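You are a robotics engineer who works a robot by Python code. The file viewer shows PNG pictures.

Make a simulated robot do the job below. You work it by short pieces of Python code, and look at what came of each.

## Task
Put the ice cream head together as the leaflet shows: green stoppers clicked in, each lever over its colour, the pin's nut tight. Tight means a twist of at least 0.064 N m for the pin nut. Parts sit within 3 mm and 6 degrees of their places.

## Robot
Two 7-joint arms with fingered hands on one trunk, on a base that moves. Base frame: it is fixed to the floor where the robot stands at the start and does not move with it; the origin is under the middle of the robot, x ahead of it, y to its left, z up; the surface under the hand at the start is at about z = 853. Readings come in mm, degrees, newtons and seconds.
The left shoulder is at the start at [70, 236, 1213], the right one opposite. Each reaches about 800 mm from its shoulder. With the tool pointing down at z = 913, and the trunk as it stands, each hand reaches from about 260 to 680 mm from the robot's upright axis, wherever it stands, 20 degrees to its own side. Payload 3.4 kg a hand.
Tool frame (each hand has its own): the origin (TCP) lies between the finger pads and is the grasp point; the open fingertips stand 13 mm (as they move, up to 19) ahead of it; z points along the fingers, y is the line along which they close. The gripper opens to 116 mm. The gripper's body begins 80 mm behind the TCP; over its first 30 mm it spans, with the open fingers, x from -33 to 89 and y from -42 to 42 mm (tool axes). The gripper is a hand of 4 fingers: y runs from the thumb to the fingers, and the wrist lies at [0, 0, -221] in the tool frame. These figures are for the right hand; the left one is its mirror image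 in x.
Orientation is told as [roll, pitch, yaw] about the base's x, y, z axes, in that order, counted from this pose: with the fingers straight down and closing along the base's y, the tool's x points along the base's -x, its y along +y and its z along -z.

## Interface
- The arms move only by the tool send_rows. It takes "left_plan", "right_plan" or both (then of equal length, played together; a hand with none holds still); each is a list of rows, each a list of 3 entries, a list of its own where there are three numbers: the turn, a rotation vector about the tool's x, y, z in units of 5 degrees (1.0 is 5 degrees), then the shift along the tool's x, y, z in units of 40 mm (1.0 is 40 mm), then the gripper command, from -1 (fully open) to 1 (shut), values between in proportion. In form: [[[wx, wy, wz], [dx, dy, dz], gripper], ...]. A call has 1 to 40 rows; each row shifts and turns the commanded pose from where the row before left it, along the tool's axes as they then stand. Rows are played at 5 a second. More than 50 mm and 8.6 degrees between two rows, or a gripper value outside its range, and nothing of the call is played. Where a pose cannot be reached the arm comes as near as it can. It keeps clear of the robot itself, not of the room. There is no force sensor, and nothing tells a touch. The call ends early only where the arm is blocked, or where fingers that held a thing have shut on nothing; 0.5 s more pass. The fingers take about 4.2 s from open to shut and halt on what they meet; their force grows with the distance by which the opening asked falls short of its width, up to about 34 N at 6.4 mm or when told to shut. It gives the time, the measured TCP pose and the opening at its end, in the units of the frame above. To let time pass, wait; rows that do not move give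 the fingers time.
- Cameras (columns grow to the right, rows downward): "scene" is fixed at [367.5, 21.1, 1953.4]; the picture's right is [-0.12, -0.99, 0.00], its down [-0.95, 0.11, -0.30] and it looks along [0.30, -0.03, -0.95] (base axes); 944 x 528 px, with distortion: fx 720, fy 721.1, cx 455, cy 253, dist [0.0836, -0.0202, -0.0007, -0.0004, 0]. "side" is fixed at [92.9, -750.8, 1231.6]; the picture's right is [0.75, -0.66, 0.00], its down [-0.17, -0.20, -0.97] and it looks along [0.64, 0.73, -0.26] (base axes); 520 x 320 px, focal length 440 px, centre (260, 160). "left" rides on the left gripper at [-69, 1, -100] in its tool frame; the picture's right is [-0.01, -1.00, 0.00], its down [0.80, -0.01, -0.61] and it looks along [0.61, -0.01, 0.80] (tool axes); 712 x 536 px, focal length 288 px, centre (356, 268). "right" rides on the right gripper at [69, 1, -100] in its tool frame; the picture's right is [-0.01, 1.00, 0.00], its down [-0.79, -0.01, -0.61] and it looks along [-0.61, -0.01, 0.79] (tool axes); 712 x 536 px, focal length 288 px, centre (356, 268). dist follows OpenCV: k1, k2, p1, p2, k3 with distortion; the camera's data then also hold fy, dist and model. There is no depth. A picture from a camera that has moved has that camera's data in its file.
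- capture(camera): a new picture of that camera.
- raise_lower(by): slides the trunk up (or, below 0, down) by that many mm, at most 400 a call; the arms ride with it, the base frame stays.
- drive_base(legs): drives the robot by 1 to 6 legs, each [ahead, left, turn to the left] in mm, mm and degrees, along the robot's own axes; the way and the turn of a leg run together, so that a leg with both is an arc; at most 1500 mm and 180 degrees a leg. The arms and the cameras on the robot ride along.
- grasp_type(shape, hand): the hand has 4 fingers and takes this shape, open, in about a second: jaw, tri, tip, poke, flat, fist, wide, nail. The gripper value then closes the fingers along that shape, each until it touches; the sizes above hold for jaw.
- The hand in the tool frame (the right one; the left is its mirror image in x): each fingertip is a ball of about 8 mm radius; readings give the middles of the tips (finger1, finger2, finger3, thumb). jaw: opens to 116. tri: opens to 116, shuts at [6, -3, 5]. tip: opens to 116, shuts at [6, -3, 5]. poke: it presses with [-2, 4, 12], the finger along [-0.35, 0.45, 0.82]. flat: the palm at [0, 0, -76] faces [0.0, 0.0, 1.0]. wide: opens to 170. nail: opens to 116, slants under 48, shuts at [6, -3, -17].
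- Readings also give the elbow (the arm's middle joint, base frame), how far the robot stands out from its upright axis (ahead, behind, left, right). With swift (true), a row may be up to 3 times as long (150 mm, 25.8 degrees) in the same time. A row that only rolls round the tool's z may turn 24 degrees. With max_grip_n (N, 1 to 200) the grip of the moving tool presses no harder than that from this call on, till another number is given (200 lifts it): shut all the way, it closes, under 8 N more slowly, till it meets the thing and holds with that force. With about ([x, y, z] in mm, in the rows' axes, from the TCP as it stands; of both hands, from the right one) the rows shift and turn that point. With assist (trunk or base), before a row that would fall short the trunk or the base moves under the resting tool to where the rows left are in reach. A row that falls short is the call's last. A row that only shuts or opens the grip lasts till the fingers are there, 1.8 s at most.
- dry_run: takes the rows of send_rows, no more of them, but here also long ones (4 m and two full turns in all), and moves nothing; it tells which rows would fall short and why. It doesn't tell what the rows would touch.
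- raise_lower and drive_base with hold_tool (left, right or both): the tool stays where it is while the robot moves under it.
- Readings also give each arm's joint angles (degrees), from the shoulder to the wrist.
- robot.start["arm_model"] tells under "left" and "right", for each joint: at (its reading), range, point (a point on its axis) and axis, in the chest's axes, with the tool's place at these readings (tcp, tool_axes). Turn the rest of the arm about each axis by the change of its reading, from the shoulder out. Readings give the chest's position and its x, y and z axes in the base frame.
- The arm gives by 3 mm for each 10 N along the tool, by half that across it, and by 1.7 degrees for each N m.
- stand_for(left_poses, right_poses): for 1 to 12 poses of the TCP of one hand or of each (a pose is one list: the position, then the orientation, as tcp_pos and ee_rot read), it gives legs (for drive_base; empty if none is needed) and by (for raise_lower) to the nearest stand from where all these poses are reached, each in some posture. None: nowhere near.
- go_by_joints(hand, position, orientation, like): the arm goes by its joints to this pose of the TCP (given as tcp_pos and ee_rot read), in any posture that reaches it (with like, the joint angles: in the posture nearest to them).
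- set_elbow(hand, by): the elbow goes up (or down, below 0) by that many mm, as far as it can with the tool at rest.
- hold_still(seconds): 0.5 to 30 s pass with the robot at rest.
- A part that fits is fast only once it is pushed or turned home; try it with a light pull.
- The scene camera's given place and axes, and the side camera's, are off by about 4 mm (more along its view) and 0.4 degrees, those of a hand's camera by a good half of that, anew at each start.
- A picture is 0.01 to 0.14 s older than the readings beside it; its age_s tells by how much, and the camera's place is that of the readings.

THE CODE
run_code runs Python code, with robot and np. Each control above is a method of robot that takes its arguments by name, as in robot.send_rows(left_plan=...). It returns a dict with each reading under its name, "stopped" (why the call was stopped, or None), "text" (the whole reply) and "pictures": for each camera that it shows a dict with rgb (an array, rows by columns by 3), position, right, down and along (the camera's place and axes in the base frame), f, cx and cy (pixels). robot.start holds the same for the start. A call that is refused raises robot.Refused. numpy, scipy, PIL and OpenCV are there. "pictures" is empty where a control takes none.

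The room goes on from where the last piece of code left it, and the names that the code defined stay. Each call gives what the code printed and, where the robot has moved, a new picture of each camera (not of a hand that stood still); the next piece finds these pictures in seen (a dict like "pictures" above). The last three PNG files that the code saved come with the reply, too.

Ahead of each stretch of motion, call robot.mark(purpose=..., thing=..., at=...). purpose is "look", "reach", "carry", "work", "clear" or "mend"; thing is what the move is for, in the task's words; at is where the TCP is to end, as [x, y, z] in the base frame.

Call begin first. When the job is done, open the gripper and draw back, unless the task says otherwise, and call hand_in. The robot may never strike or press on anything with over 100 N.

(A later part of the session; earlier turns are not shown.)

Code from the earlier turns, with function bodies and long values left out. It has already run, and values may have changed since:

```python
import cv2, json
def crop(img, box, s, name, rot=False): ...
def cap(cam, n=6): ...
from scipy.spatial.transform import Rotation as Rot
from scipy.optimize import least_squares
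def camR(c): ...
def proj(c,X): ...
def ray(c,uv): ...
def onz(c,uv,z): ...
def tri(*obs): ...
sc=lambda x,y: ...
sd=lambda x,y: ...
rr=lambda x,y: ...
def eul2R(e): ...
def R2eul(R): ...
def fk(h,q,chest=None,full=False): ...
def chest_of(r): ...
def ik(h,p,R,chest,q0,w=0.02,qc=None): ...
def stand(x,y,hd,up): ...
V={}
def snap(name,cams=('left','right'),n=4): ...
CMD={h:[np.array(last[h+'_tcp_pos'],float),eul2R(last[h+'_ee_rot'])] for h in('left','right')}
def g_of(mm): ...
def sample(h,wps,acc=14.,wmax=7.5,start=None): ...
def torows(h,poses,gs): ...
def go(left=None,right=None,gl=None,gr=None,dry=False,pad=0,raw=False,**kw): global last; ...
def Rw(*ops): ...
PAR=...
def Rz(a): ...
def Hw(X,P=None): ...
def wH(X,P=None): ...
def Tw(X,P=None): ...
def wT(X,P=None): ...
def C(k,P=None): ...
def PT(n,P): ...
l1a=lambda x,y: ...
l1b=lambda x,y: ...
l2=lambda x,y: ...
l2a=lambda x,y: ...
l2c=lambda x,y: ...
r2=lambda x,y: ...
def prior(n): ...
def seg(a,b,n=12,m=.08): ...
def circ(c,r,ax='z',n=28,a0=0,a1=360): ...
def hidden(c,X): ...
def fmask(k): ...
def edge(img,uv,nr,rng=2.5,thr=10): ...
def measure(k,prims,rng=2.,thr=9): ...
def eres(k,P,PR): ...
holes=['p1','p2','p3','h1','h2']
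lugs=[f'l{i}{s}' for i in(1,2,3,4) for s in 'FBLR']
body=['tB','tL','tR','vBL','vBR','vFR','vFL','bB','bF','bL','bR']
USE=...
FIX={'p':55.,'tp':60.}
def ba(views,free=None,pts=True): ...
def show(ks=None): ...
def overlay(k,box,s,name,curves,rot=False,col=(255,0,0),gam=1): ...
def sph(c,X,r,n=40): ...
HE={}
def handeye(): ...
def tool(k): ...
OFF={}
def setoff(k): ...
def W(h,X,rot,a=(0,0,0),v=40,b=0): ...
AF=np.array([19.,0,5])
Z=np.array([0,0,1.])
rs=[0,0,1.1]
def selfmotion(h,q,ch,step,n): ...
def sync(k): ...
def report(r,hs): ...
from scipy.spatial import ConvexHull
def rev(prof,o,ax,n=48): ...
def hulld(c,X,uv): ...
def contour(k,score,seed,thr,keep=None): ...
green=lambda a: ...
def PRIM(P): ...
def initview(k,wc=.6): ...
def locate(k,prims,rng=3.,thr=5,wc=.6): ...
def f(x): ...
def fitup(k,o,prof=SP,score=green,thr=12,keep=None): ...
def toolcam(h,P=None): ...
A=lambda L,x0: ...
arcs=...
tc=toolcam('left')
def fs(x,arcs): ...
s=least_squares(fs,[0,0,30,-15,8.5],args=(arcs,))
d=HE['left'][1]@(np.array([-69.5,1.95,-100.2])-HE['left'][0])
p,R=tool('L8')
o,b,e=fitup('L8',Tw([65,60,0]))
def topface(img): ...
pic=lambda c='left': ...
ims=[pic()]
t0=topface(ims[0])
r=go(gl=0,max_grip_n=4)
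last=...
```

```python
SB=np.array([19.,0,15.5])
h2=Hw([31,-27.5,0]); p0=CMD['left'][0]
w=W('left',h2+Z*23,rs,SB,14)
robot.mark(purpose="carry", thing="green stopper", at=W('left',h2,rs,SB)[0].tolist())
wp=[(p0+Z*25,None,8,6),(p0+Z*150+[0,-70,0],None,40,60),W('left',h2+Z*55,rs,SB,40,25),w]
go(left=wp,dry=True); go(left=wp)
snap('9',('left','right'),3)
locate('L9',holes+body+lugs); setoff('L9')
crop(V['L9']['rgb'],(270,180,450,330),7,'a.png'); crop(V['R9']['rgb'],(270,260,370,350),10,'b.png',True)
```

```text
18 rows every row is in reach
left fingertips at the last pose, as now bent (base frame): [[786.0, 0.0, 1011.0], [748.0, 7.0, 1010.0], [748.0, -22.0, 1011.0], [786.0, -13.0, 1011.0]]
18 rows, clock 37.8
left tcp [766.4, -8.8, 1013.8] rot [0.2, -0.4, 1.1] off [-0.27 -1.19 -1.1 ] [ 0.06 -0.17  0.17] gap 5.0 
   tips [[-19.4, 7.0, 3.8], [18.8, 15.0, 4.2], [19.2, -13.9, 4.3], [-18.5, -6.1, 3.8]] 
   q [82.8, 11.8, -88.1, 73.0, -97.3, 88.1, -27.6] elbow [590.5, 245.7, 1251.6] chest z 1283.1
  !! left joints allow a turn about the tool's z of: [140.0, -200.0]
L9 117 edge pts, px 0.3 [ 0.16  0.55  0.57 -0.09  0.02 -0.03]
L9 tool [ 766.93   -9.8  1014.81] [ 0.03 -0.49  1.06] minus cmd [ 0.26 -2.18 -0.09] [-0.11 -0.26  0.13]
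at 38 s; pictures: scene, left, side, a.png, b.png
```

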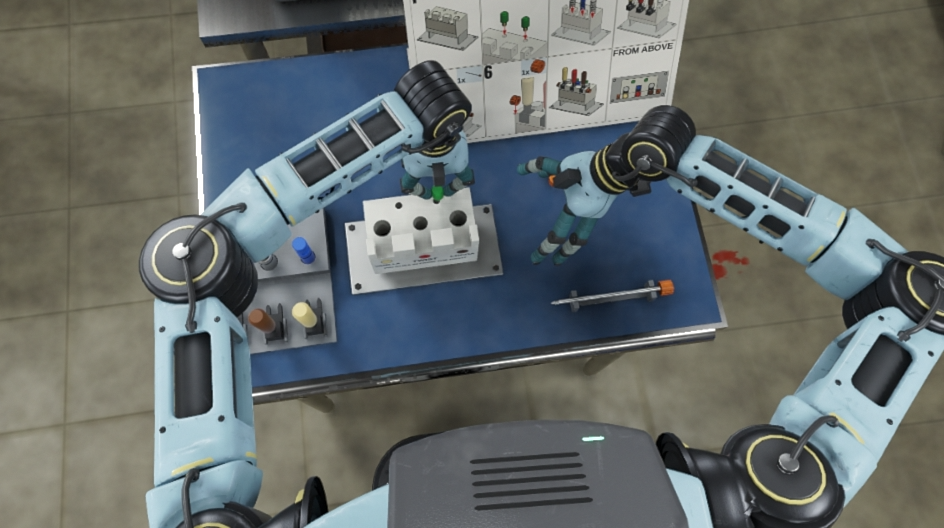

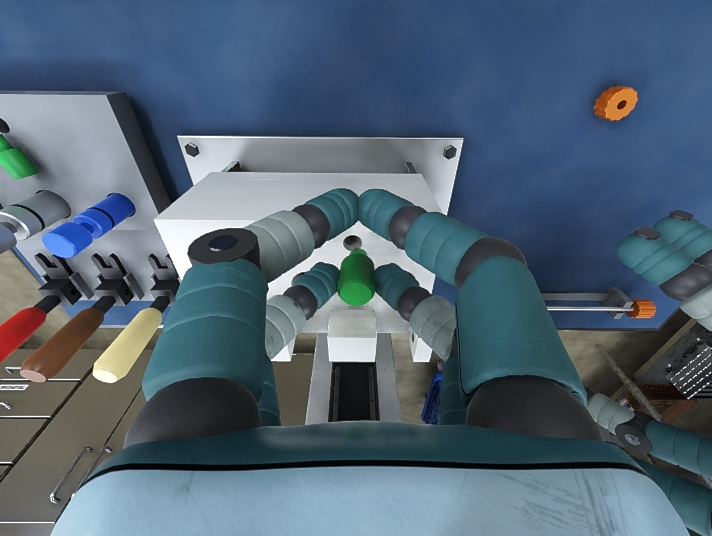

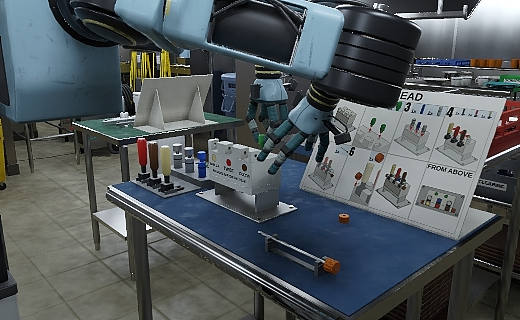

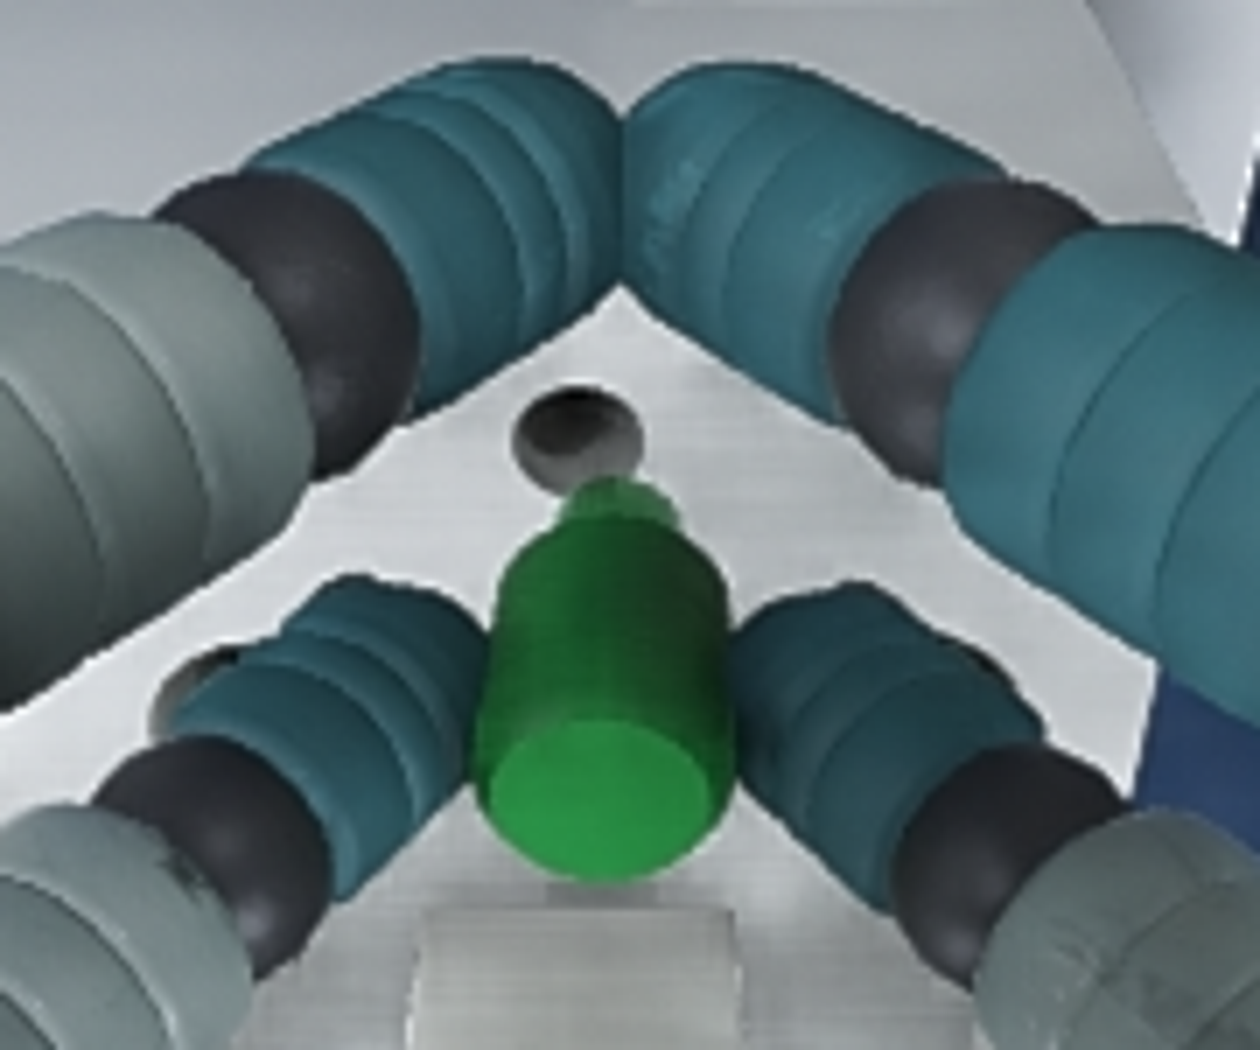

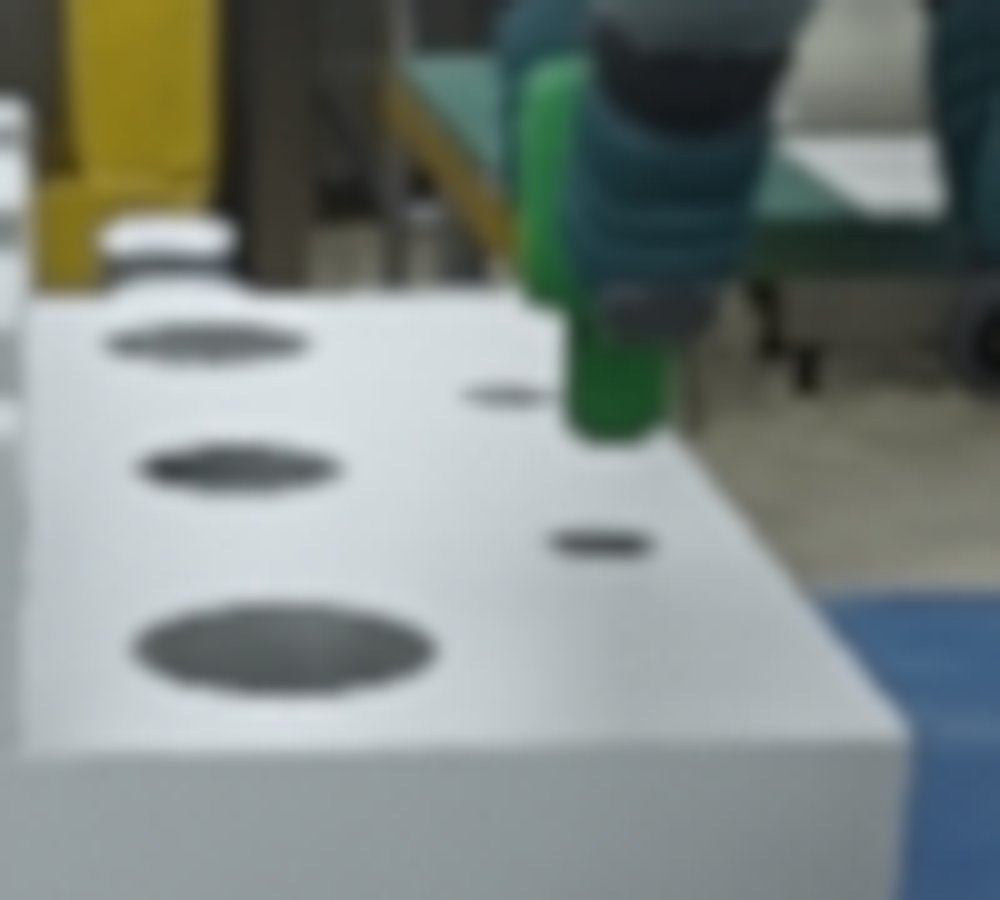

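```python
RUSE=holes+body+['pinR','plB','plF','l4F','l3F','l2F']
def locR(k,prims=None):
    USE[k]=prims or RUSE
    if 'lastR' in globals():
        p,R=tool(lastR); OFF['right']=(p-V[lastR]['cmd'][0],R@V[lastR]['cmd'][1].T)
    locate(k,USE[k],wc=.8); globals()['lastR']=k; V[k]['dup']=True
setoff('R2'); locR('R9')
def outline(c,parts,step=1.):
    Hs=[]; 
    for X in parts:
        uv=proj(c,np.concatenate(X)); h=ConvexHull(uv); Hs.append((uv[h.vertices],h.equations))
    U=[];N=[];I=[]
    for j,(v,E) in enumerate(Hs):
        v=np.vstack([v,v[:1]]); s=np.r_[0,np.cumsum(np.linalg.norm(np.diff(v,axis=0),axis=1))]; t=np.arange(0,s[-1],step)
        u=np.stack([np.interp(t,s,v[:,i]) for i in(0,1)],1); n=E[(u@E[:,:2].T+E[:,2]).argmax(1),:2]; ok=np.ones(len(u),bool)
        for jj,(_,E2) in enumerate(Hs):
            if jj!=j: ok&=(u@E2[:,:2].T+E2[:,2]).max(1)>1.
        U.append(u[ok]);N.append(n[ok]);I.append(np.full(ok.sum(),j))
    return np.concatenate(U),np.concatenate(N),np.concatenate(I)
def fitobj(ks,model,x0,sg,rngs=(4,2.5,1.5),thr=5,keep=None,rings=None,usemask=True):
    x=np.array(x0,float); x0=x.copy(); cams={k:C(k) for k in ks}
    for rg in rngs:
        M={};M2={}
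        for k,c in cams.items():
            h,w=c['rgb'].shape[:2]
            def meas(u,n):
                d,ok=edge(c['rgb'],u,n,rg,thr); ok&=(u[:,0]>3)&(u[:,0]<w-3)&(u[:,1]>3)&(u[:,1]<h-3)
                if usemask: ok&=~fmask(k)[np.clip(u[:,1].astype(int),0,h-1),np.clip(u[:,0].astype(int),0,w-1)]
                if keep and k in keep: ok&=keep[k](u)
                return u+n*d[:,None],ok
            u,n,I=outline(c,model(x)); u,ok=meas(u,n); M[k]=(u[ok],I[ok])
            if rings and k in rings:
                u=proj(c,rings[k](x)); t=np.gradient(u,axis=0); n=np.stack([t[:,1],-t[:,0]],1); n/=np.linalg.norm(n,axis=1)[:,None]; u,ok=meas(u,n); M2[k]=(u,n,ok)
        def f(x):
            P=model(x); o=[hulld(cams[k],P[j],u[I==j]) for k,(u,I) in M.items() for j in np.unique(I)]
            o+=[((proj(cams[k],rings[k](x))-u)*n).sum(1)[ok] for k,(u,n,ok) in M2.items()]
            o=np.concatenate(o)/.45; return np.r_[np.sign(o)*np.sqrt(2*np.log1p(o*o/2))*.6,(x-x0)/sg]
        s=least_squares(lambda d:f(x+d),np.zeros(len(x)),jac='3-point'); x=x+s.x
    print('fit',x,'+-',np.sqrt(np.diag(np.linalg.inv(s.jac.T@s.jac))),{k:len(v[0]) for k,v in M.items()},'res',round(np.median(np.abs(s.fun))*.75,2)); return x
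def axis(x): return np.array([np.tan(np.radians(x[3])),np.tan(np.radians(x[4])),1.])
def stopm(x): return [rev([(8.5,0),(8.5,17.8),(7,20)],x[:3],axis(x)),rev([(x[6],0),(x[6],-x[5]+2),(x[6]-1.5,-x[5])],x[:3],axis(x))]
p,R=tool('L9')
x=fitobj(['L9','R9'],stopm,np.r_[p+R@SB,0,0,13,4.5],[2,2,2,4,4,2,.5],rings={'L9':lambda x:stopm(x)[0][2]})
print('head base',wH(x[:3]),'tip',wH(x[:3]-axis(x)*x[5]),'in tool',R.T@(x[:3]-p))
overlay('L9',(310,215,400,315),10,'a.png',sum(stopm(x),[])+[PRIM(PAR)['h2']]); overlay('R9',(280,280,350,350),12,'b.png',sum(stopm(x),[])+[PRIM(PAR)['h2'],PRIM(PAR)['p3']],True)
```

```text
R2 tool [ 703.45 -149.63 1003.84] [  0.21 -30.18  89.67] minus cmd [-1.55  0.37 -1.16] [ 0.18  0.18 -0.22]
R9 226 edge pts, px 0.35 [-0.25  0.04  0.3   0.05  0.1   0.03]
fit [ 749.49   -9.73 1000.67   -0.2     2.69   12.33    4.58] +- [0.1  0.07 0.14 0.41 0.29 0.28 0.12] {'L9': 100, 'R9': 49} res 0.2
head base [ 31.18 -30.23  22.77] tip [ 31.22 -30.81  10.44] in tool [17.56  0.38 14.  ]
at 38 s; pictures: a.png, b.png
```

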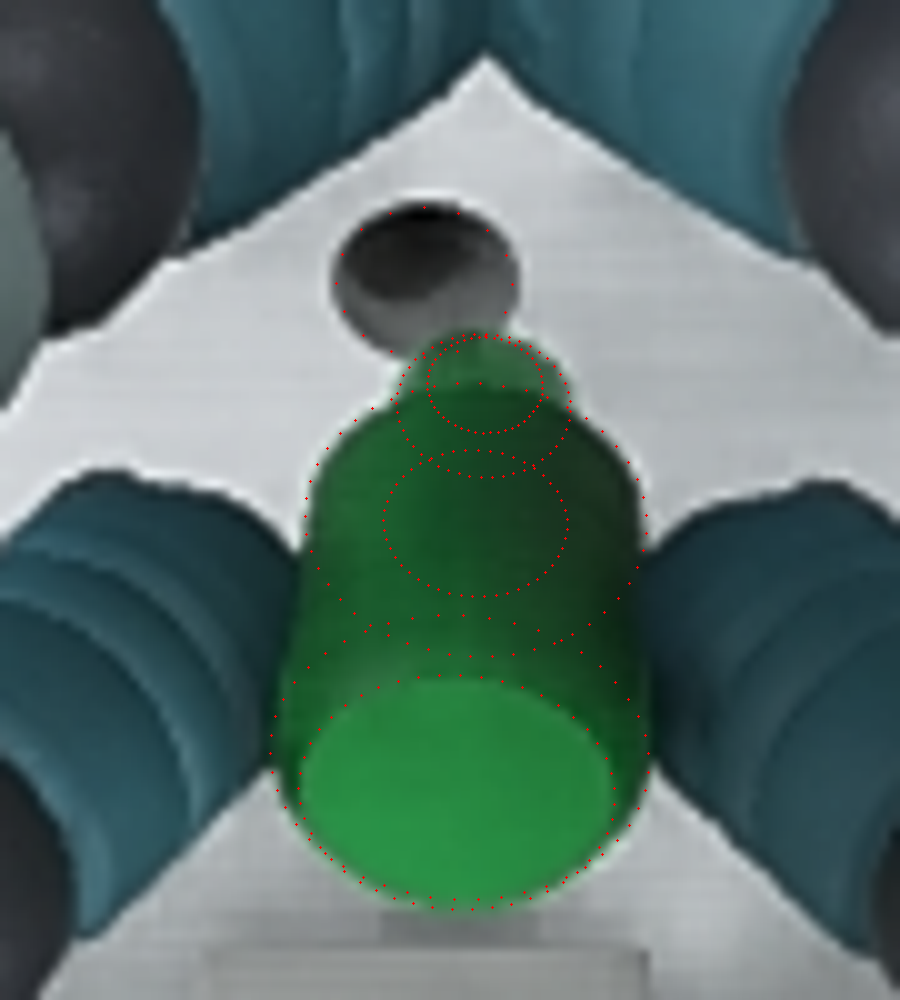

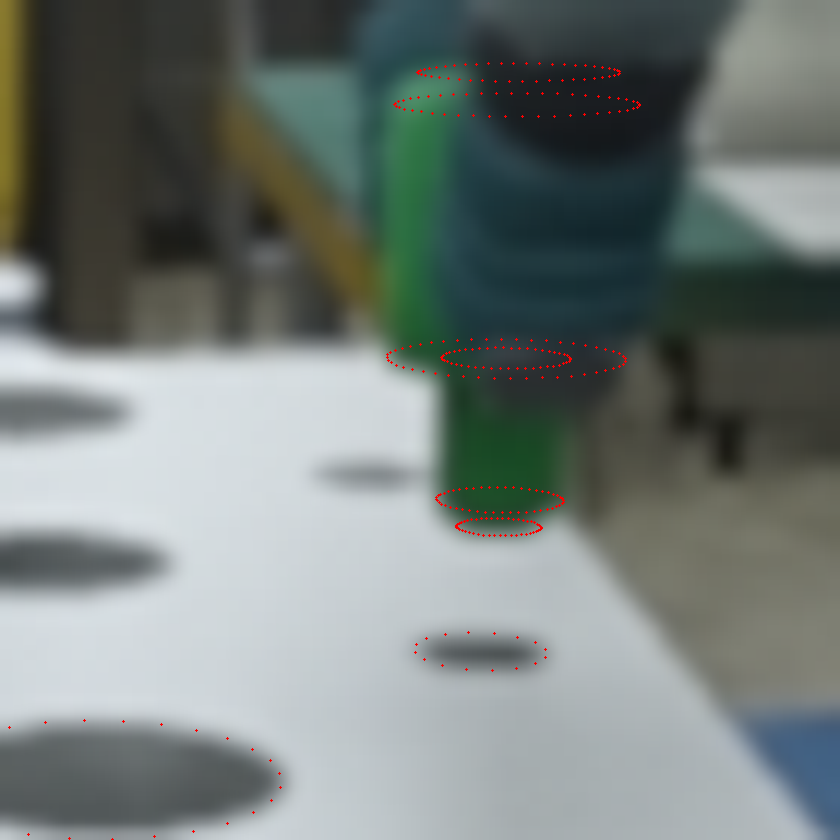

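```python
def align(R,ax,to=Z):
    ax=ax/np.linalg.norm(ax); v=np.cross(ax,to); return Rot.from_rotvec(v/np.linalg.norm(v)*np.arctan2(np.linalg.norm(v),ax@to)).as_matrix()@R
a=R.T@(x[:3]-p); Rn=align(R,axis(x)); xs0=x.copy()
go(left=[W('left',h2+Z*16,Rn,a,5,1),W('left',h2+Z*2.5,Rn,a,2.2)])
snap('10',('left','right'),3); locate('L10',holes+body+lugs); setoff('L10'); locR('R10'); p,R=tool('L10')
stoph=lambda x:stopm(np.r_[x,12,4.5])[:1]
x=fitobj(['L10','R10'],stoph,np.r_[p+R@a,0,0],[2,2,2,4,4],rings={'L10':lambda x:stoph(x)[0][2]})
print('head base',wH(x[:3]),'in tool',R.T@(x[:3]-p))
overlay('L10',(310,215,400,325),8,'a.png',sum(stoph(x),[])); overlay('R10',(280,270,350,340),12,'b.png',[PRIM(PAR)['h2']],True)
```

```text
9 rows, clock 40.6
left tcp [768.0, -5.6, 994.1] rot [2.8, -0.2, 0.9] off [ 1.52 -0.05 -0.46] [-0.04 -0.12 -0.01] gap 4.5 
   tips [[-19.4, 7.0, 3.8], [18.8, 15.0, 4.2], [19.2, -13.9, 4.3], [-18.7, -6.8, 3.7]] 
   q [81.7, 9.9, -90.2, 70.5, -98.7, 88.0, -28.3] elbow [592.8, 235.2, 1240.3] chest z 1283.1
  !! left joints allow a turn about the tool's z of: [140.0, -200.0]
L10 112 edge pts, px 0.27 [ 0.9   0.9   0.78 -0.01 -0.1   0.01]
L10 tool [766.88  -7.05 994.63] [ 2.7  -0.21  0.68] minus cmd [ 0.4  -1.5   0.07] [-0.14 -0.13 -0.23]
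R10 201 edge pts, px 0.33 [-0.38  0.13  0.47  0.03  0.08  0.04]
fit [749.53  -6.55 980.72  -0.32   0.8 ] +- [0.18 0.12 0.22 0.48 0.45] {'L10': 96, 'R10': 10} res 0.14
head base [ 31.28 -27.06   2.82] in tool [17.4   0.04 13.86]
at 41 s; pictures: scene, left, side, a.png, b.png
```

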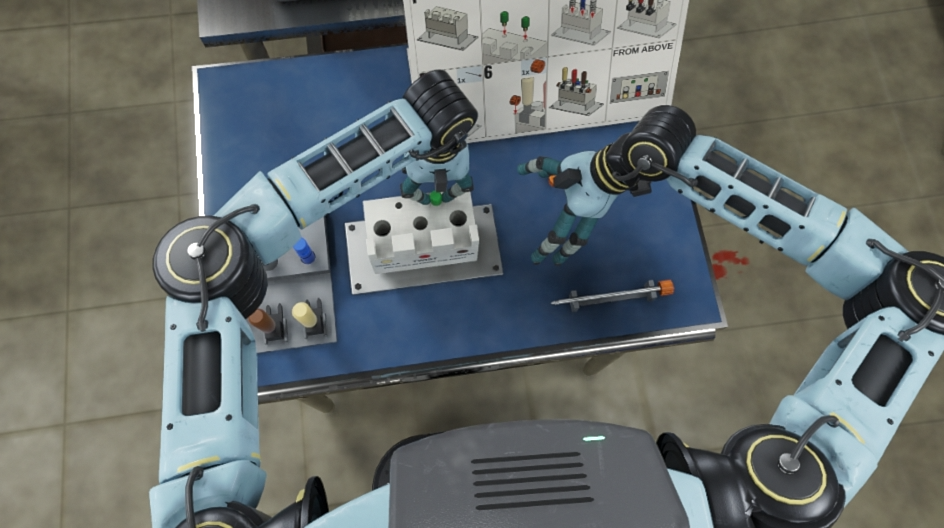

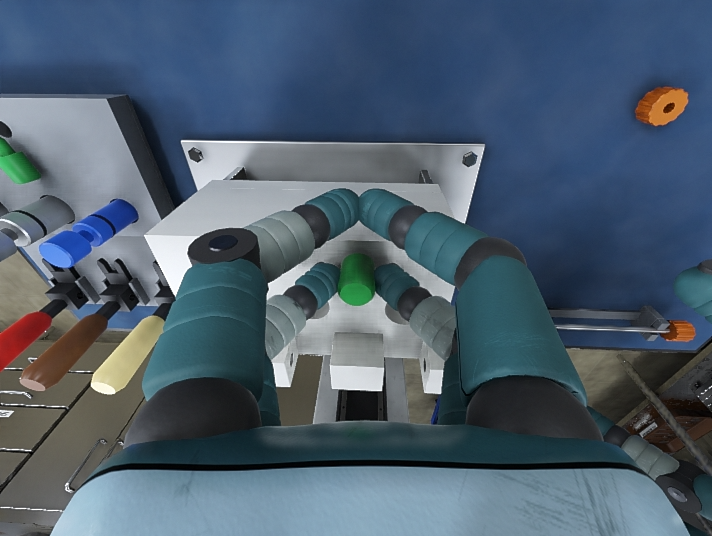

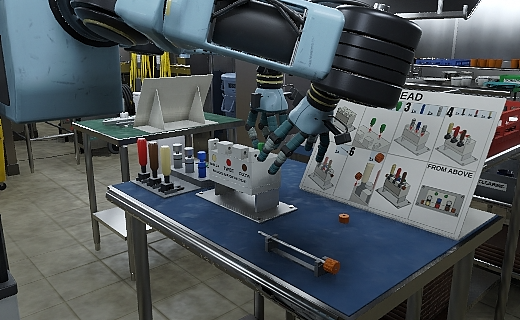

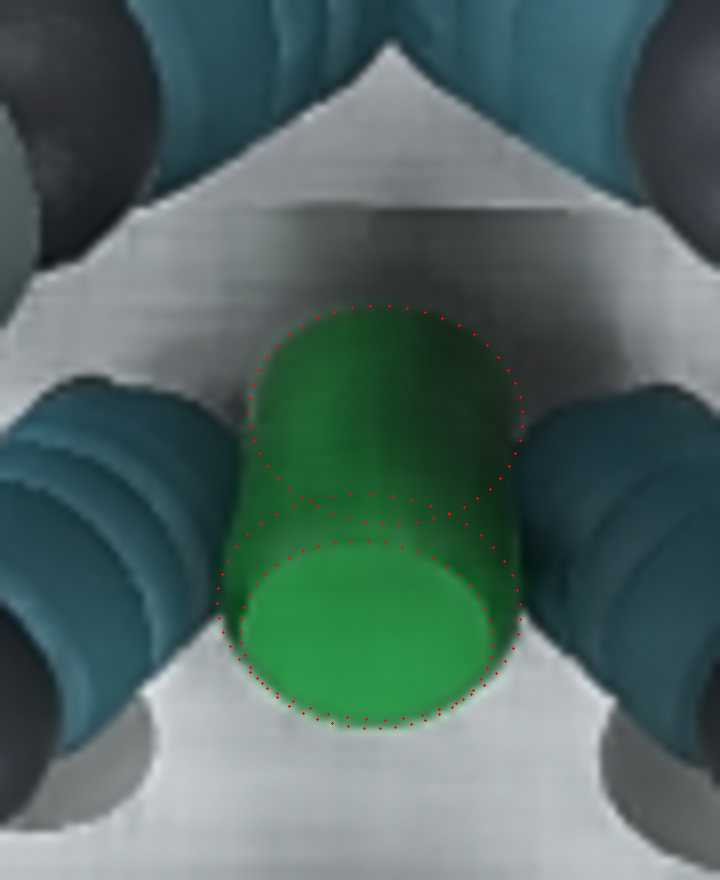

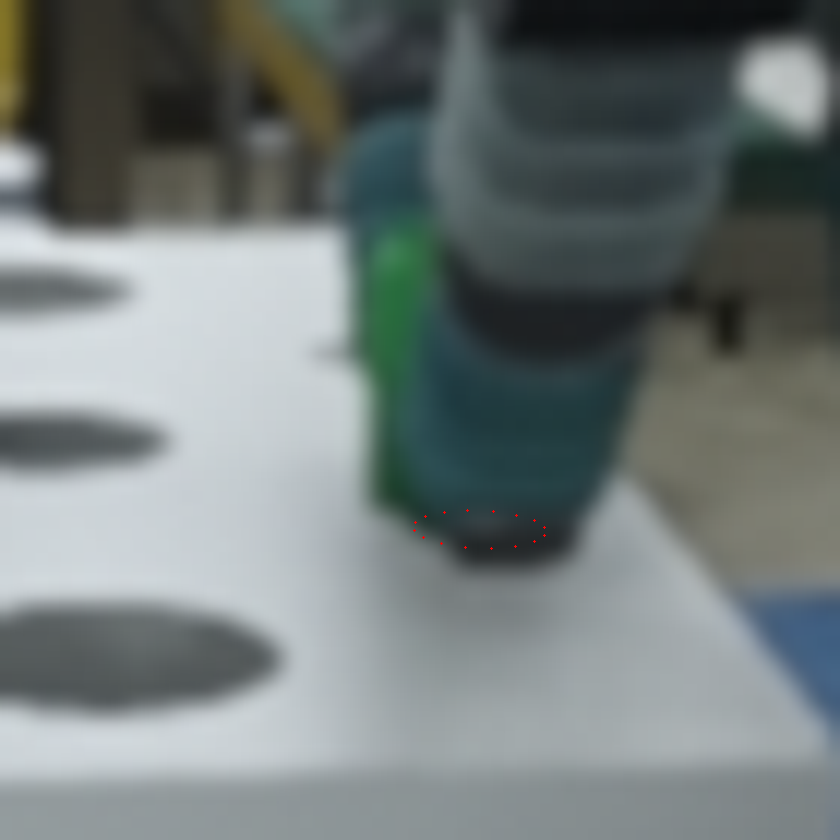

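```python
TIPB=np.array([19.,0,12.5])
robot.mark(purpose="work", thing="green stopper", at=W('left',h2+Z*20,rs,TIPB)[0].tolist())
go(gl=24)
go(left=[W('left',h2+Z*27,rs,TIPB,14)])
snap('11',('left','right'),2)
go(gl=0)
go(left=[W('left',h2+Z*12,rs,TIPB,3)])
snap('12',('left','right'),2)
locate('L11',holes+body+lugs); setoff('L11'); locR('R11'); locR('R12')
x=fitobj(['L11','R11'],stoph,np.r_[h2+Z*2,0,0],[2,2,2,4,4],rings={'L11':lambda x:stoph(x)[0][2]}); print('after release',wH(x[:3]))
locate('L12',holes+body+lugs,wc=0); p,R=tool('L12'); print('tip bottom',wH(p+R@TIPB))
crop(np.hstack([V[k]['rgb'][270:350,270:360] for k in('R12','R11')]),(0,0,180,80),8,'a.png',True); crop(np.hstack([V[k]['rgb'][200:320,300:410] for k in('L11','L12')]),(0,0,220,120),6,'b.png')
```

```text
1 rows, clock 41.8
left tcp [767.4, -6.2, 995.1] rot [2.8, -0.2, 0.9] off [ 0.92 -0.65  0.54] [-0.04 -0.12 -0.01] gap 24.1 
   tips [[-18.8, 20.0, 5.3], [19.0, 20.0, 5.0], [19.0, -19.9, 5.6], [-18.7, -20.4, 5.4]] 
   q [81.8, 10.0, -90.2, 70.5, -98.7, 88.0, -28.4] elbow [591.2, 233.3, 1244.9] chest z 1283.1
  !! left joints allow a turn about the tool's z of: [140.0, -200.0]
3 rows, clock 43.0
left tcp [767.1, -3.6, 1017.0] rot [0.2, 0.3, 1.2] off [-0.76  1.54 -0.33] [ 0.06  0.18 -0.13] gap 24.1 
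   tips [[-18.8, 20.0, 5.3], [19.0, 20.0, 5.0], [19.0, -19.9, 5.6], [-18.7, -20.4, 5.4]] 
   q [83.1, 12.2, -87.8, 72.6, -96.6, 88.8, -28.5] elbow [589.2, 247.8, 1250.8] chest z 1283.1
  !! left joints allow a turn about the tool's z of: [140.0, -200.0]
1 rows, clock 44.6
left tcp [767.1, -3.7, 1017.1] rot [0.2, 0.3, 1.2] off [-0.76  1.44 -0.23] [ 0.06  0.18 -0.13] gap 0.0 
   tips [[-19.5, 5.3, 4.8], [19.0, 5.1, 5.2], [19.0, -5.7, 5.5], [-19.2, -5.8, 4.9]] 
   q [83.1, 12.2, -87.8, 72.5, -96.6, 88.8, -28.5] elbow [589.2, 247.8, 1250.8] chest z 1283.1
  !! left joints allow a turn about the tool's z of: [140.0, -200.0]
6 rows, clock 46.5
left tcp [768.8, -6.1, 1010.9] rot [-0.1, 0.5, 1.2] off [ 0.94 -0.96  8.57] [-0.25  0.37 -0.13] gap 0.0 
   tips [[-18.3, 5.7, 4.5], [19.2, 6.0, 4.5], [18.9, -5.4, 1.9], [-19.1, -6.8, 4.6]] 
   q [82.2, 11.8, -88.1, 71.5, -96.8, 87.9, -29.1] elbow [589.5, 244.8, 1246.6] chest z 1283.2
  !! left joints allow a turn about the tool's z of: [140.0, -200.0]
L11 94 edge pts, px 0.27 [ 0.49  0.32  0.89 -0.06 -0.05  0.1 ]
L11 tool [ 768.34   -5.09 1017.81] [0.1  0.25 1.11] minus cmd [0.48 0.06 0.48] [-0.04  0.12 -0.22]
R11 215 edge pts, px 0.31 [-0.25  0.11  0.59  0.03  0.09  0.02]
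R12 213 edge pts, px 0.36 [0.14 0.17 1.31 0.05 0.04 0.09]
fit [749.43  -6.73 979.29   0.08  -0.15] +- [0.12 0.09 0.12 0.46 0.4 ] {'L11': 128, 'R11': 81} res 0.2
after release [ 31.18 -27.23   1.39]
L12 103 edge pts, px 0.27 [ 1.19  0.84  0.26 -0.1  -0.04 -0.1 ]
tip bottom [ 30.56 -27.21  19.66]
at 46 s; pictures: scene, left, side, a.png, b.png
```

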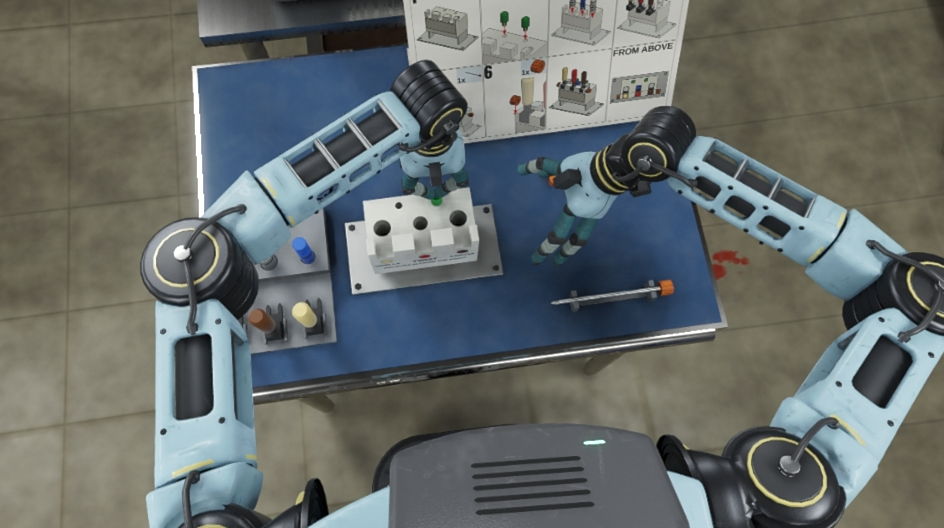

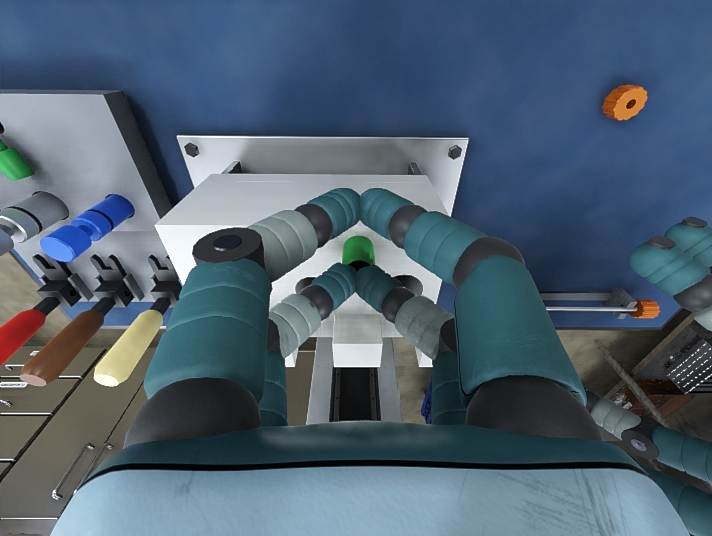

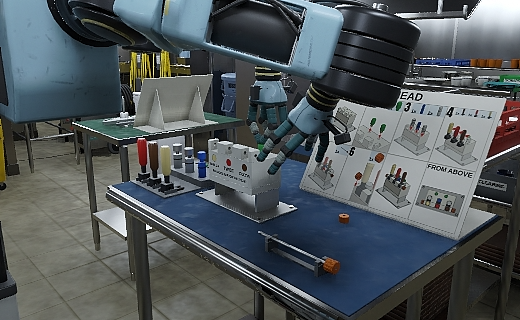

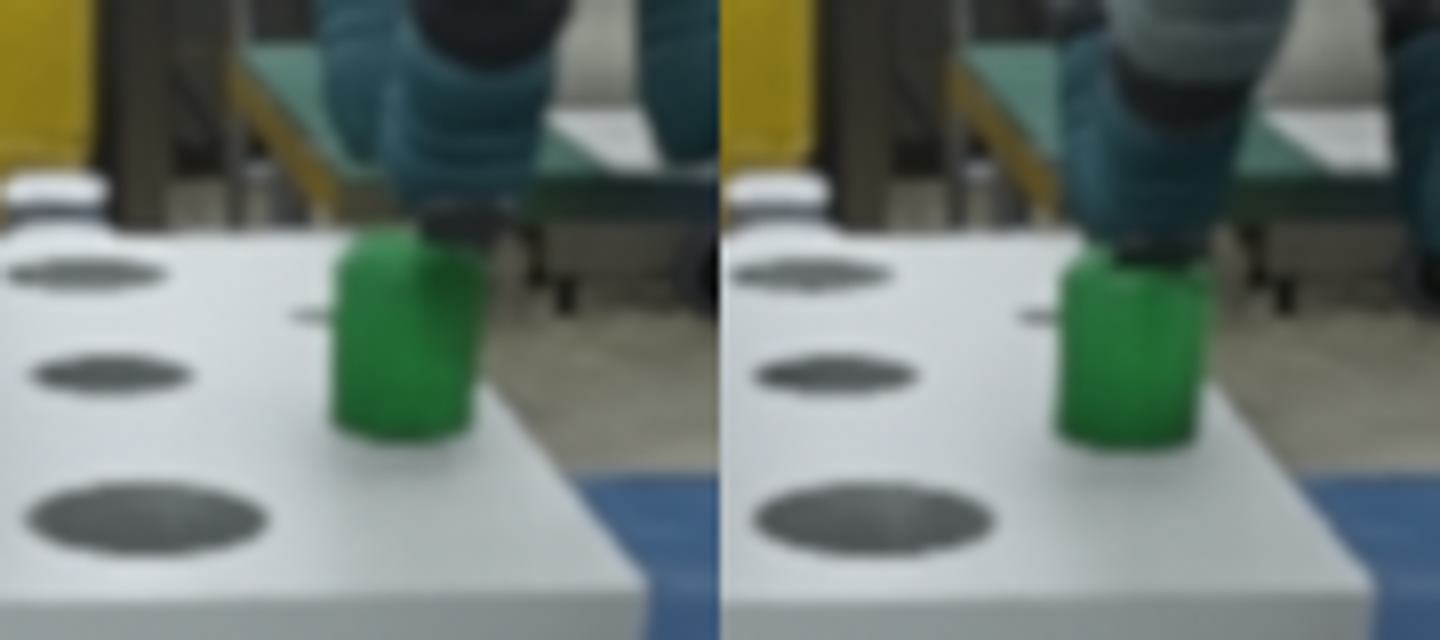

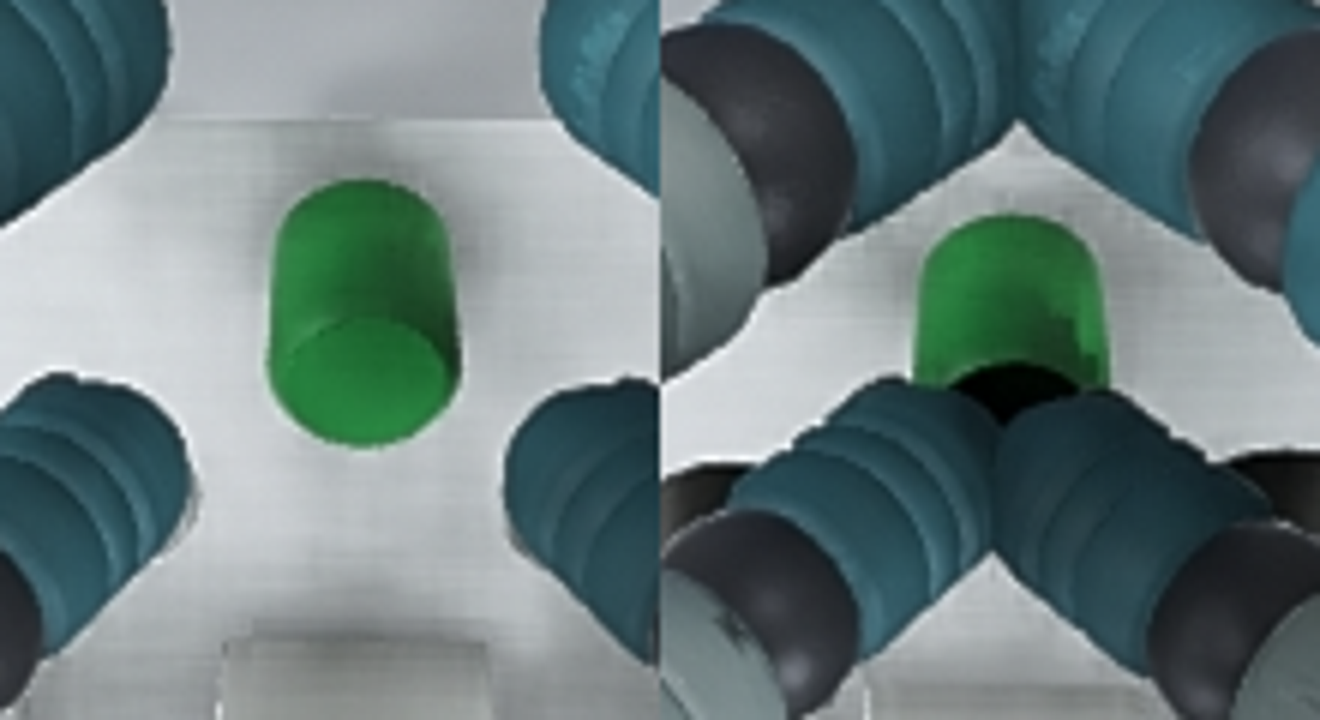

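```python
robot.mark(purpose="work", thing="green stopper (light pull)", at=W('left',h2+Z*15,rs,AF)[0].tolist())
go(left=[W('left',h2+Z*24,rs,TIPB,10)])
go(gl=25)
go(left=[W('left',h2+Z*12,rs,[18.3,0,5],10)])
go(gl=0,max_grip_n=4); ia=cap('right',6)['rgb']; la=pic()
go(left=[(CMD['left'][0]+Z*2.5,None,1.3)]); ib=cap('right',6)['rgb']; lb=pic()
go(gl=27); lc=pic()
print(topface(la),topface(lb),topface(lc))
crop(np.hstack([a[270:350,270:360] for a in(ib,ia)]),(0,0,180,80),8,'a.png',True); crop(np.hstack([np.asarray(a)[200:320,300:410] for a in(la,lb,lc)]),(0,0,330,120),4.5,'b.png')
```

```text
2 rows, clock 47.7
left tcp [767.2, -5.3, 1014.8] rot [0.0, 0.1, 1.2] off [-0.57  1.4   0.88] [-0.05  0.22 -0.12] gap 0.0 
   tips [[-18.3, 5.7, 4.5], [19.2, 6.0, 4.5], [19.4, -6.1, 2.6], [-19.1, -6.8, 4.6]] 
   q [82.8, 12.0, -88.0, 72.6, -96.9, 88.3, -28.3] elbow [592.1, 245.4, 1251.0] chest z 1282.9
  !! left joints allow a turn about the tool's z of: [140.0, -200.0]
1 rows, clock 49.1
left tcp [767.2, -5.4, 1014.7] rot [0.0, 0.1, 1.2] off [-0.57  1.3   0.78] [-0.05  0.22 -0.12] gap 26.1 
   tips [[-19.3, 21.4, 5.5], [18.6, 21.0, 4.8], [18.5, -20.5, 5.3], [-18.1, -20.7, 4.6]] 
   q [82.8, 12.0, -88.0, 72.6, -96.9, 88.3, -28.3] elbow [592.1, 245.4, 1251.0] chest z 1282.9
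  !! left joints allow a turn about the tool's z of: [140.0, -200.0]
3 rows, clock 50.3
left tcp [767.5, -4.8, 994.1] rot [0.0, 0.2, 1.1] off [ 0.43  1.91 -0.32] [-0.05  0.32 -0.22] gap 24.8 
   tips [[-19.1, 20.4, 4.1], [18.0, 20.3, 4.8], [18.5, -20.5, 5.3], [-18.1, -20.7, 4.6]] 
   q [81.1, 11.8, -89.1, 72.0, -98.0, 86.3, -28.5] elbow [588.7, 242.3, 1242.3] chest z 1282.9
  !! left joints allow a turn about the tool's z of: [140.0, -200.0]
1 rows, clock 51.8
left tcp [767.5, -4.6, 994.0] rot [0.0, 0.1, 1.1] off [ 0.43  2.11 -0.42] [-0.05  0.22 -0.22] gap 4.8 
   tips [[-18.9, 6.3, 3.7], [19.4, 14.1, 4.8], [19.6, -15.6, 5.0], [-18.6, -6.9, 3.7]] 
   q [81.0, 11.9, -89.2, 72.1, -98.1, 86.3, -28.4] elbow [588.7, 242.3, 1242.3] chest z 1282.9
  !! left joints allow a turn about the tool's z of: [140.0, -200.0]
2 rows, clock 52.6
left tcp [766.9, -6.0, 995.2] rot [0.0, 0.1, 1.1] off [-0.17  0.71 -1.72] [-0.05  0.22 -0.22] gap 5.3 
   tips [[-18.9, 6.3, 3.7], [19.4, 14.1, 4.8], [19.4, -15.1, 3.6], [-18.6, -6.9, 3.7]] 
   q [81.2, 11.9, -89.1, 72.2, -98.0, 86.4, -28.4] elbow [588.4, 244.5, 1242.0] chest z 1282.8
  !! left joints allow a turn about the tool's z of: [140.0, -200.0]
1 rows, clock 53.5
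left tcp [766.8, -4.9, 997.9] rot [0.0, 0.1, 1.2] off [-0.27  1.81  0.98] [-0.05  0.22 -0.12] gap 26.6 
   tips [[-18.9, 20.9, 4.3], [19.1, 21.9, 5.0], [19.6, -22.0, 5.1], [-18.7, -21.3, 4.8]] 
   q [81.3, 11.9, -89.0, 72.1, -97.9, 86.5, -28.5] elbow [591.8, 244.1, 1240.5] chest z 1282.9
  !! left joints allow a turn about the tool's z of: [140.0, -200.0]
(np.float64(359.0), np.float64(301.77)) (np.float64(358.5), np.float64(300.43)) (np.float64(358.5), np.float64(298.75))
at 54 s; pictures: scene, left, side, a.png, b.png
```

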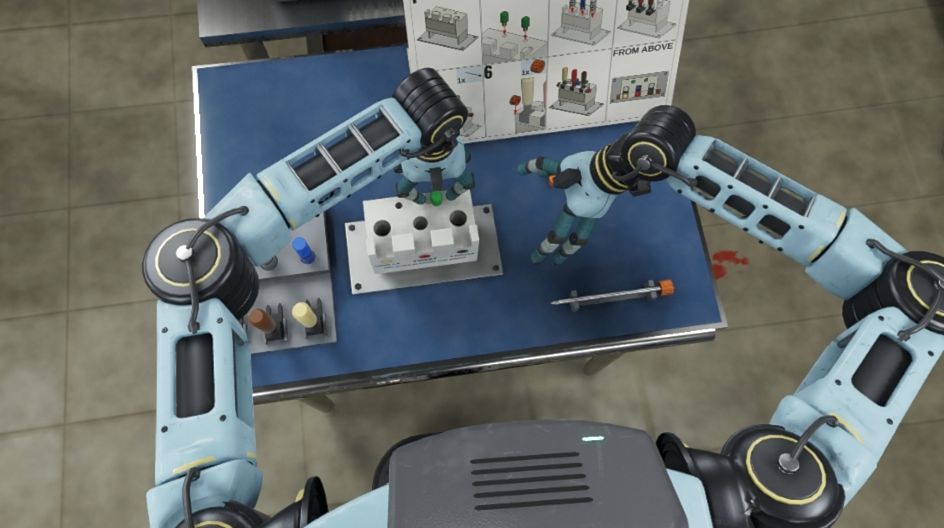

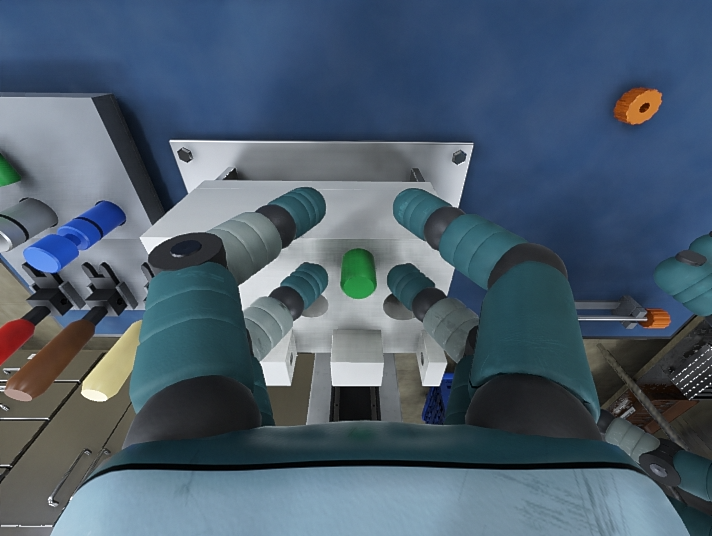

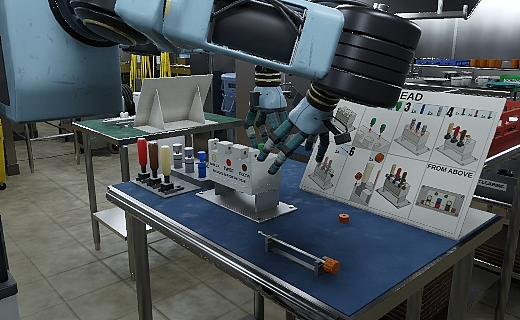

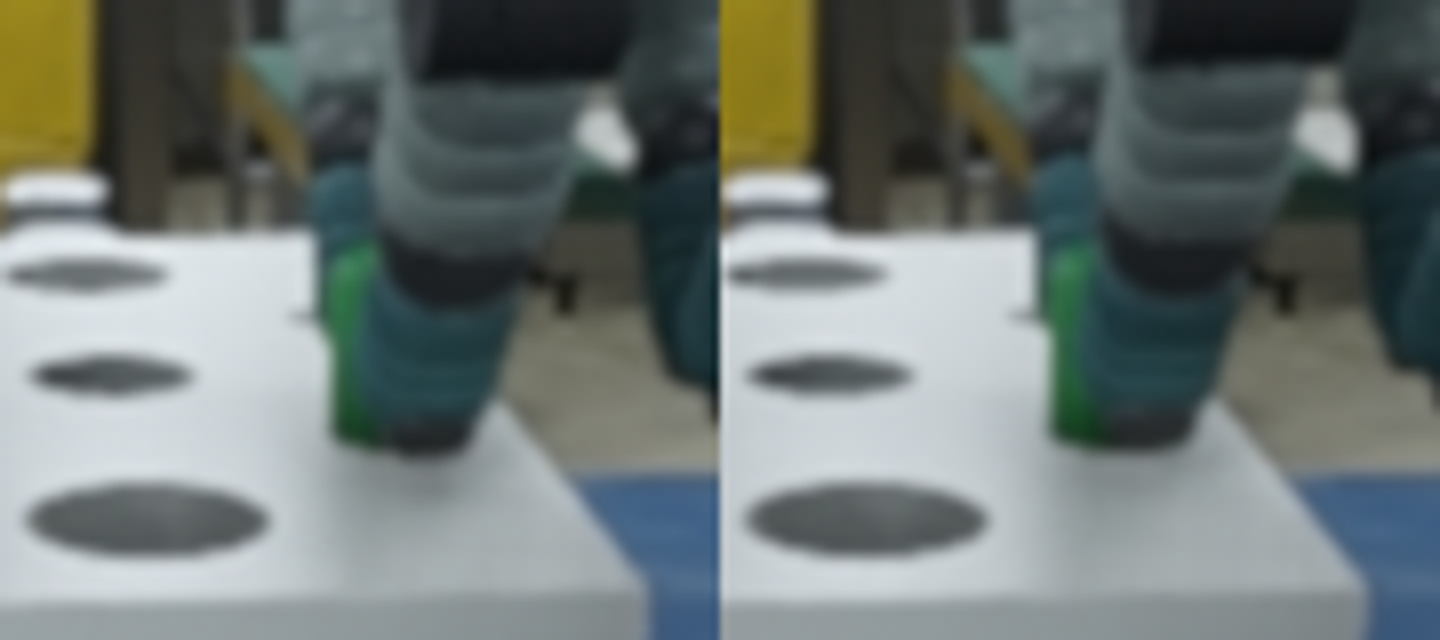

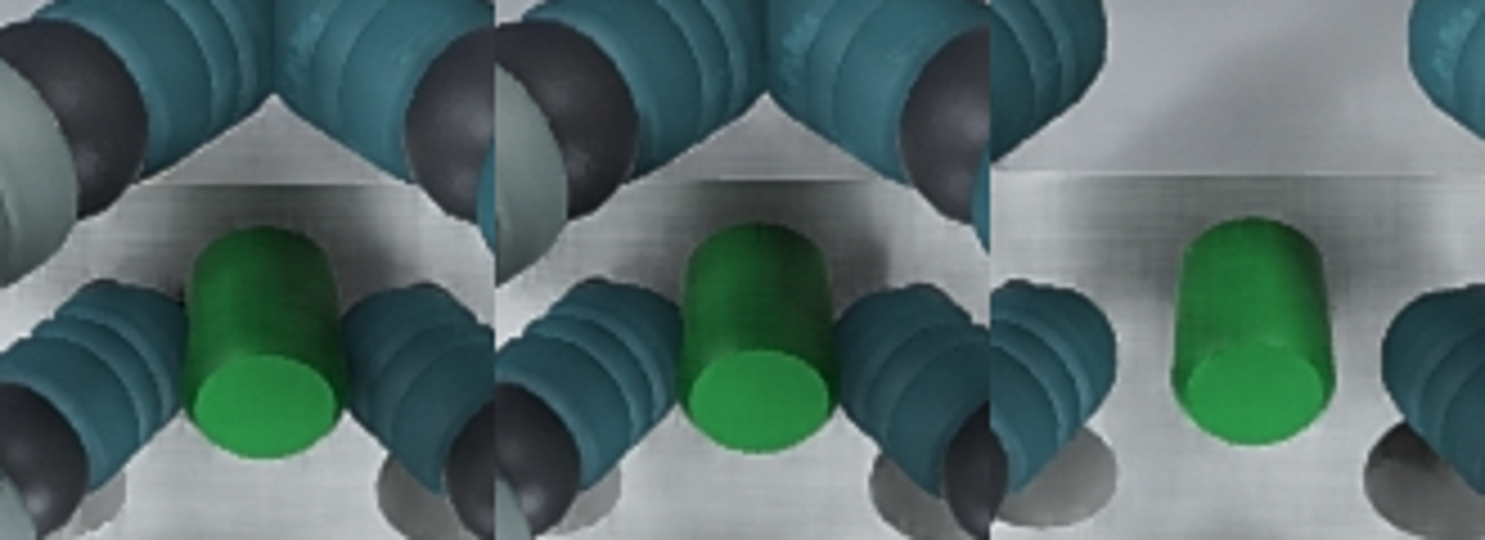

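```python
def report(r,hs):
    for h in hs:
        d=np.array(r[h+'_tcp_pos'])-CMD[h][0]; dr=np.degrees(Rot.from_matrix(eul2R(r[h+'_ee_rot'])@CMD[h][1].T).as_rotvec())
        print(' ',h,r[h+'_tcp_pos'],'off',d.round(1),dr.round(1),'gap',r[h+'_finger_gap'],'tips yz',[t[1:] for t in r[h+'_fingertips']],'q',np.round(r[h+'_joint angles']).astype(int))
    if r['stopped']: print('STOPPED',r['stopped'])
    bad=[l for l in r['text'].split('\n') if 'reach' in l or 'block' in l or 'short' in l or 'shut' in l]
    if bad: print('  !!',bad)
    if r['stopped'] or bad: raise RuntimeError('move ended early')
snap('13',('left',),2); locate('L13',holes+body+lugs); setoff('L13')
for i in range(6): PAR[f'L7_{i}']=PAR[f'L5_{i}']
V['L7'].update({k:V['L5'][k] for k in('position','right','down','along','M')})
def lyax(x): return -np.array([np.cos(np.radians(x[3])),np.sin(np.radians(x[3])),np.tan(np.radians(x[4]))])
def stopl(x): return [rev([(8.5,0),(8.5,17.8),(7,20)],x[:3],lyax(x)),rev([(4.5,0),(4.5,-10),(3,-12)],x[:3],lyax(x))]
xl=fitobj(['S8','L7','L10','L9'],stopl,np.r_[Tw([48,-1.5,8.5]),9,0],[3,3,.5,8,1]); print(wT(xl[:3]))
overlay('S8',(245,210,290,255),14,'a.png',sum(stopl(xl),[]))
def Rt(yaw,a): return Rw(('y',-a),('z',yaw))
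print(Rt(0,70))
pk=xl[:3]+lyax(xl)*11; lug=Hw([-33,27.5,24+8.5]); h1=Hw([31,27.5,0])
for yw,a in((-35,80),(-50,85)):
    go(left=[W('left',h2+Z*70,rs,AF),W('left',pk+Z*150,Rt(xl[3],0),AF),W('left',pk,Rt(xl[3],0),AF),W('left',pk+Z*160,Rt(xl[3],0),AF)][:1]+[W('left',lug,Rt(yw,0),AF),W('left',lug,Rt(yw,a),AF),W('left',h1+Z*50,Rt(0,a-90),AF),W('left',h1+Z*10,Rt(0,a-90),AF)],dry=True)
    print(ik('left',lug-Rt(yw,a)@AF,Rt(yw,a),chest_of(last),np.array(last['left_joint angles'])))
```

```text
L13 125 edge pts, px 0.29 [ 0.72  0.52  1.47 -0.03 -0.12  0.08]
L13 tool [767.58  -6.54 997.38] [-0.15  0.    1.18] minus cmd [0.51 0.17 0.46] [-0.2   0.12 -0.14]
fit [768.02 259.65 884.55   9.9   -1.27] +- [0.1  0.16 0.14 0.62 0.48] {'S8': 50, 'L7': 60, 'L10': 101, 'L9': 95} res 0.29
[49.42 -1.23  8.33]
[[-0.34  0.    0.94]
 [ 0.    1.    0.  ]
 [-0.94  0.   -0.34]]
34 rows left hand would fall short: row 22, 23, 24, 25, 26, 27, 28, 29, 30, 31, 32, 33, 34 (row 22: joint 5 at its end (1 is at the shoulder); short by 6.0 mm and 7.0 degrees; another posture of the arm reaches the last pose; with assist the robot looks for a place from which the rows are in reach)
left fingertips at the last pose, as now bent (base frame): [[785.0, 69.0, 981.0], [748.0, 70.0, 987.0], [748.0, 26.0, 987.0], [785.0, 27.0, 981.0]]
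(array([ -26.43,   19.06,  -16.17,  132.4 , -145.26,   23.4 , -115.36]), np.float64(0.002029564412875332), np.float64(11.598944234635695))
37 rows every row is in reach
left fingertips at the last pose, as now bent (base frame): [[786.0, 69.0, 984.0], [748.0, 70.0, 987.0], [748.0, 26.0, 987.0], [786.0, 27.0, 984.0]]
(array([  48.  ,   67.27,  -95.03,  124.14,  -88.73,  -25.63, -127.76]), np.float64(0.0032433372665918664), np.float64(19.86250473492869))
at 54 s; pictures: scene, side, a.png
```

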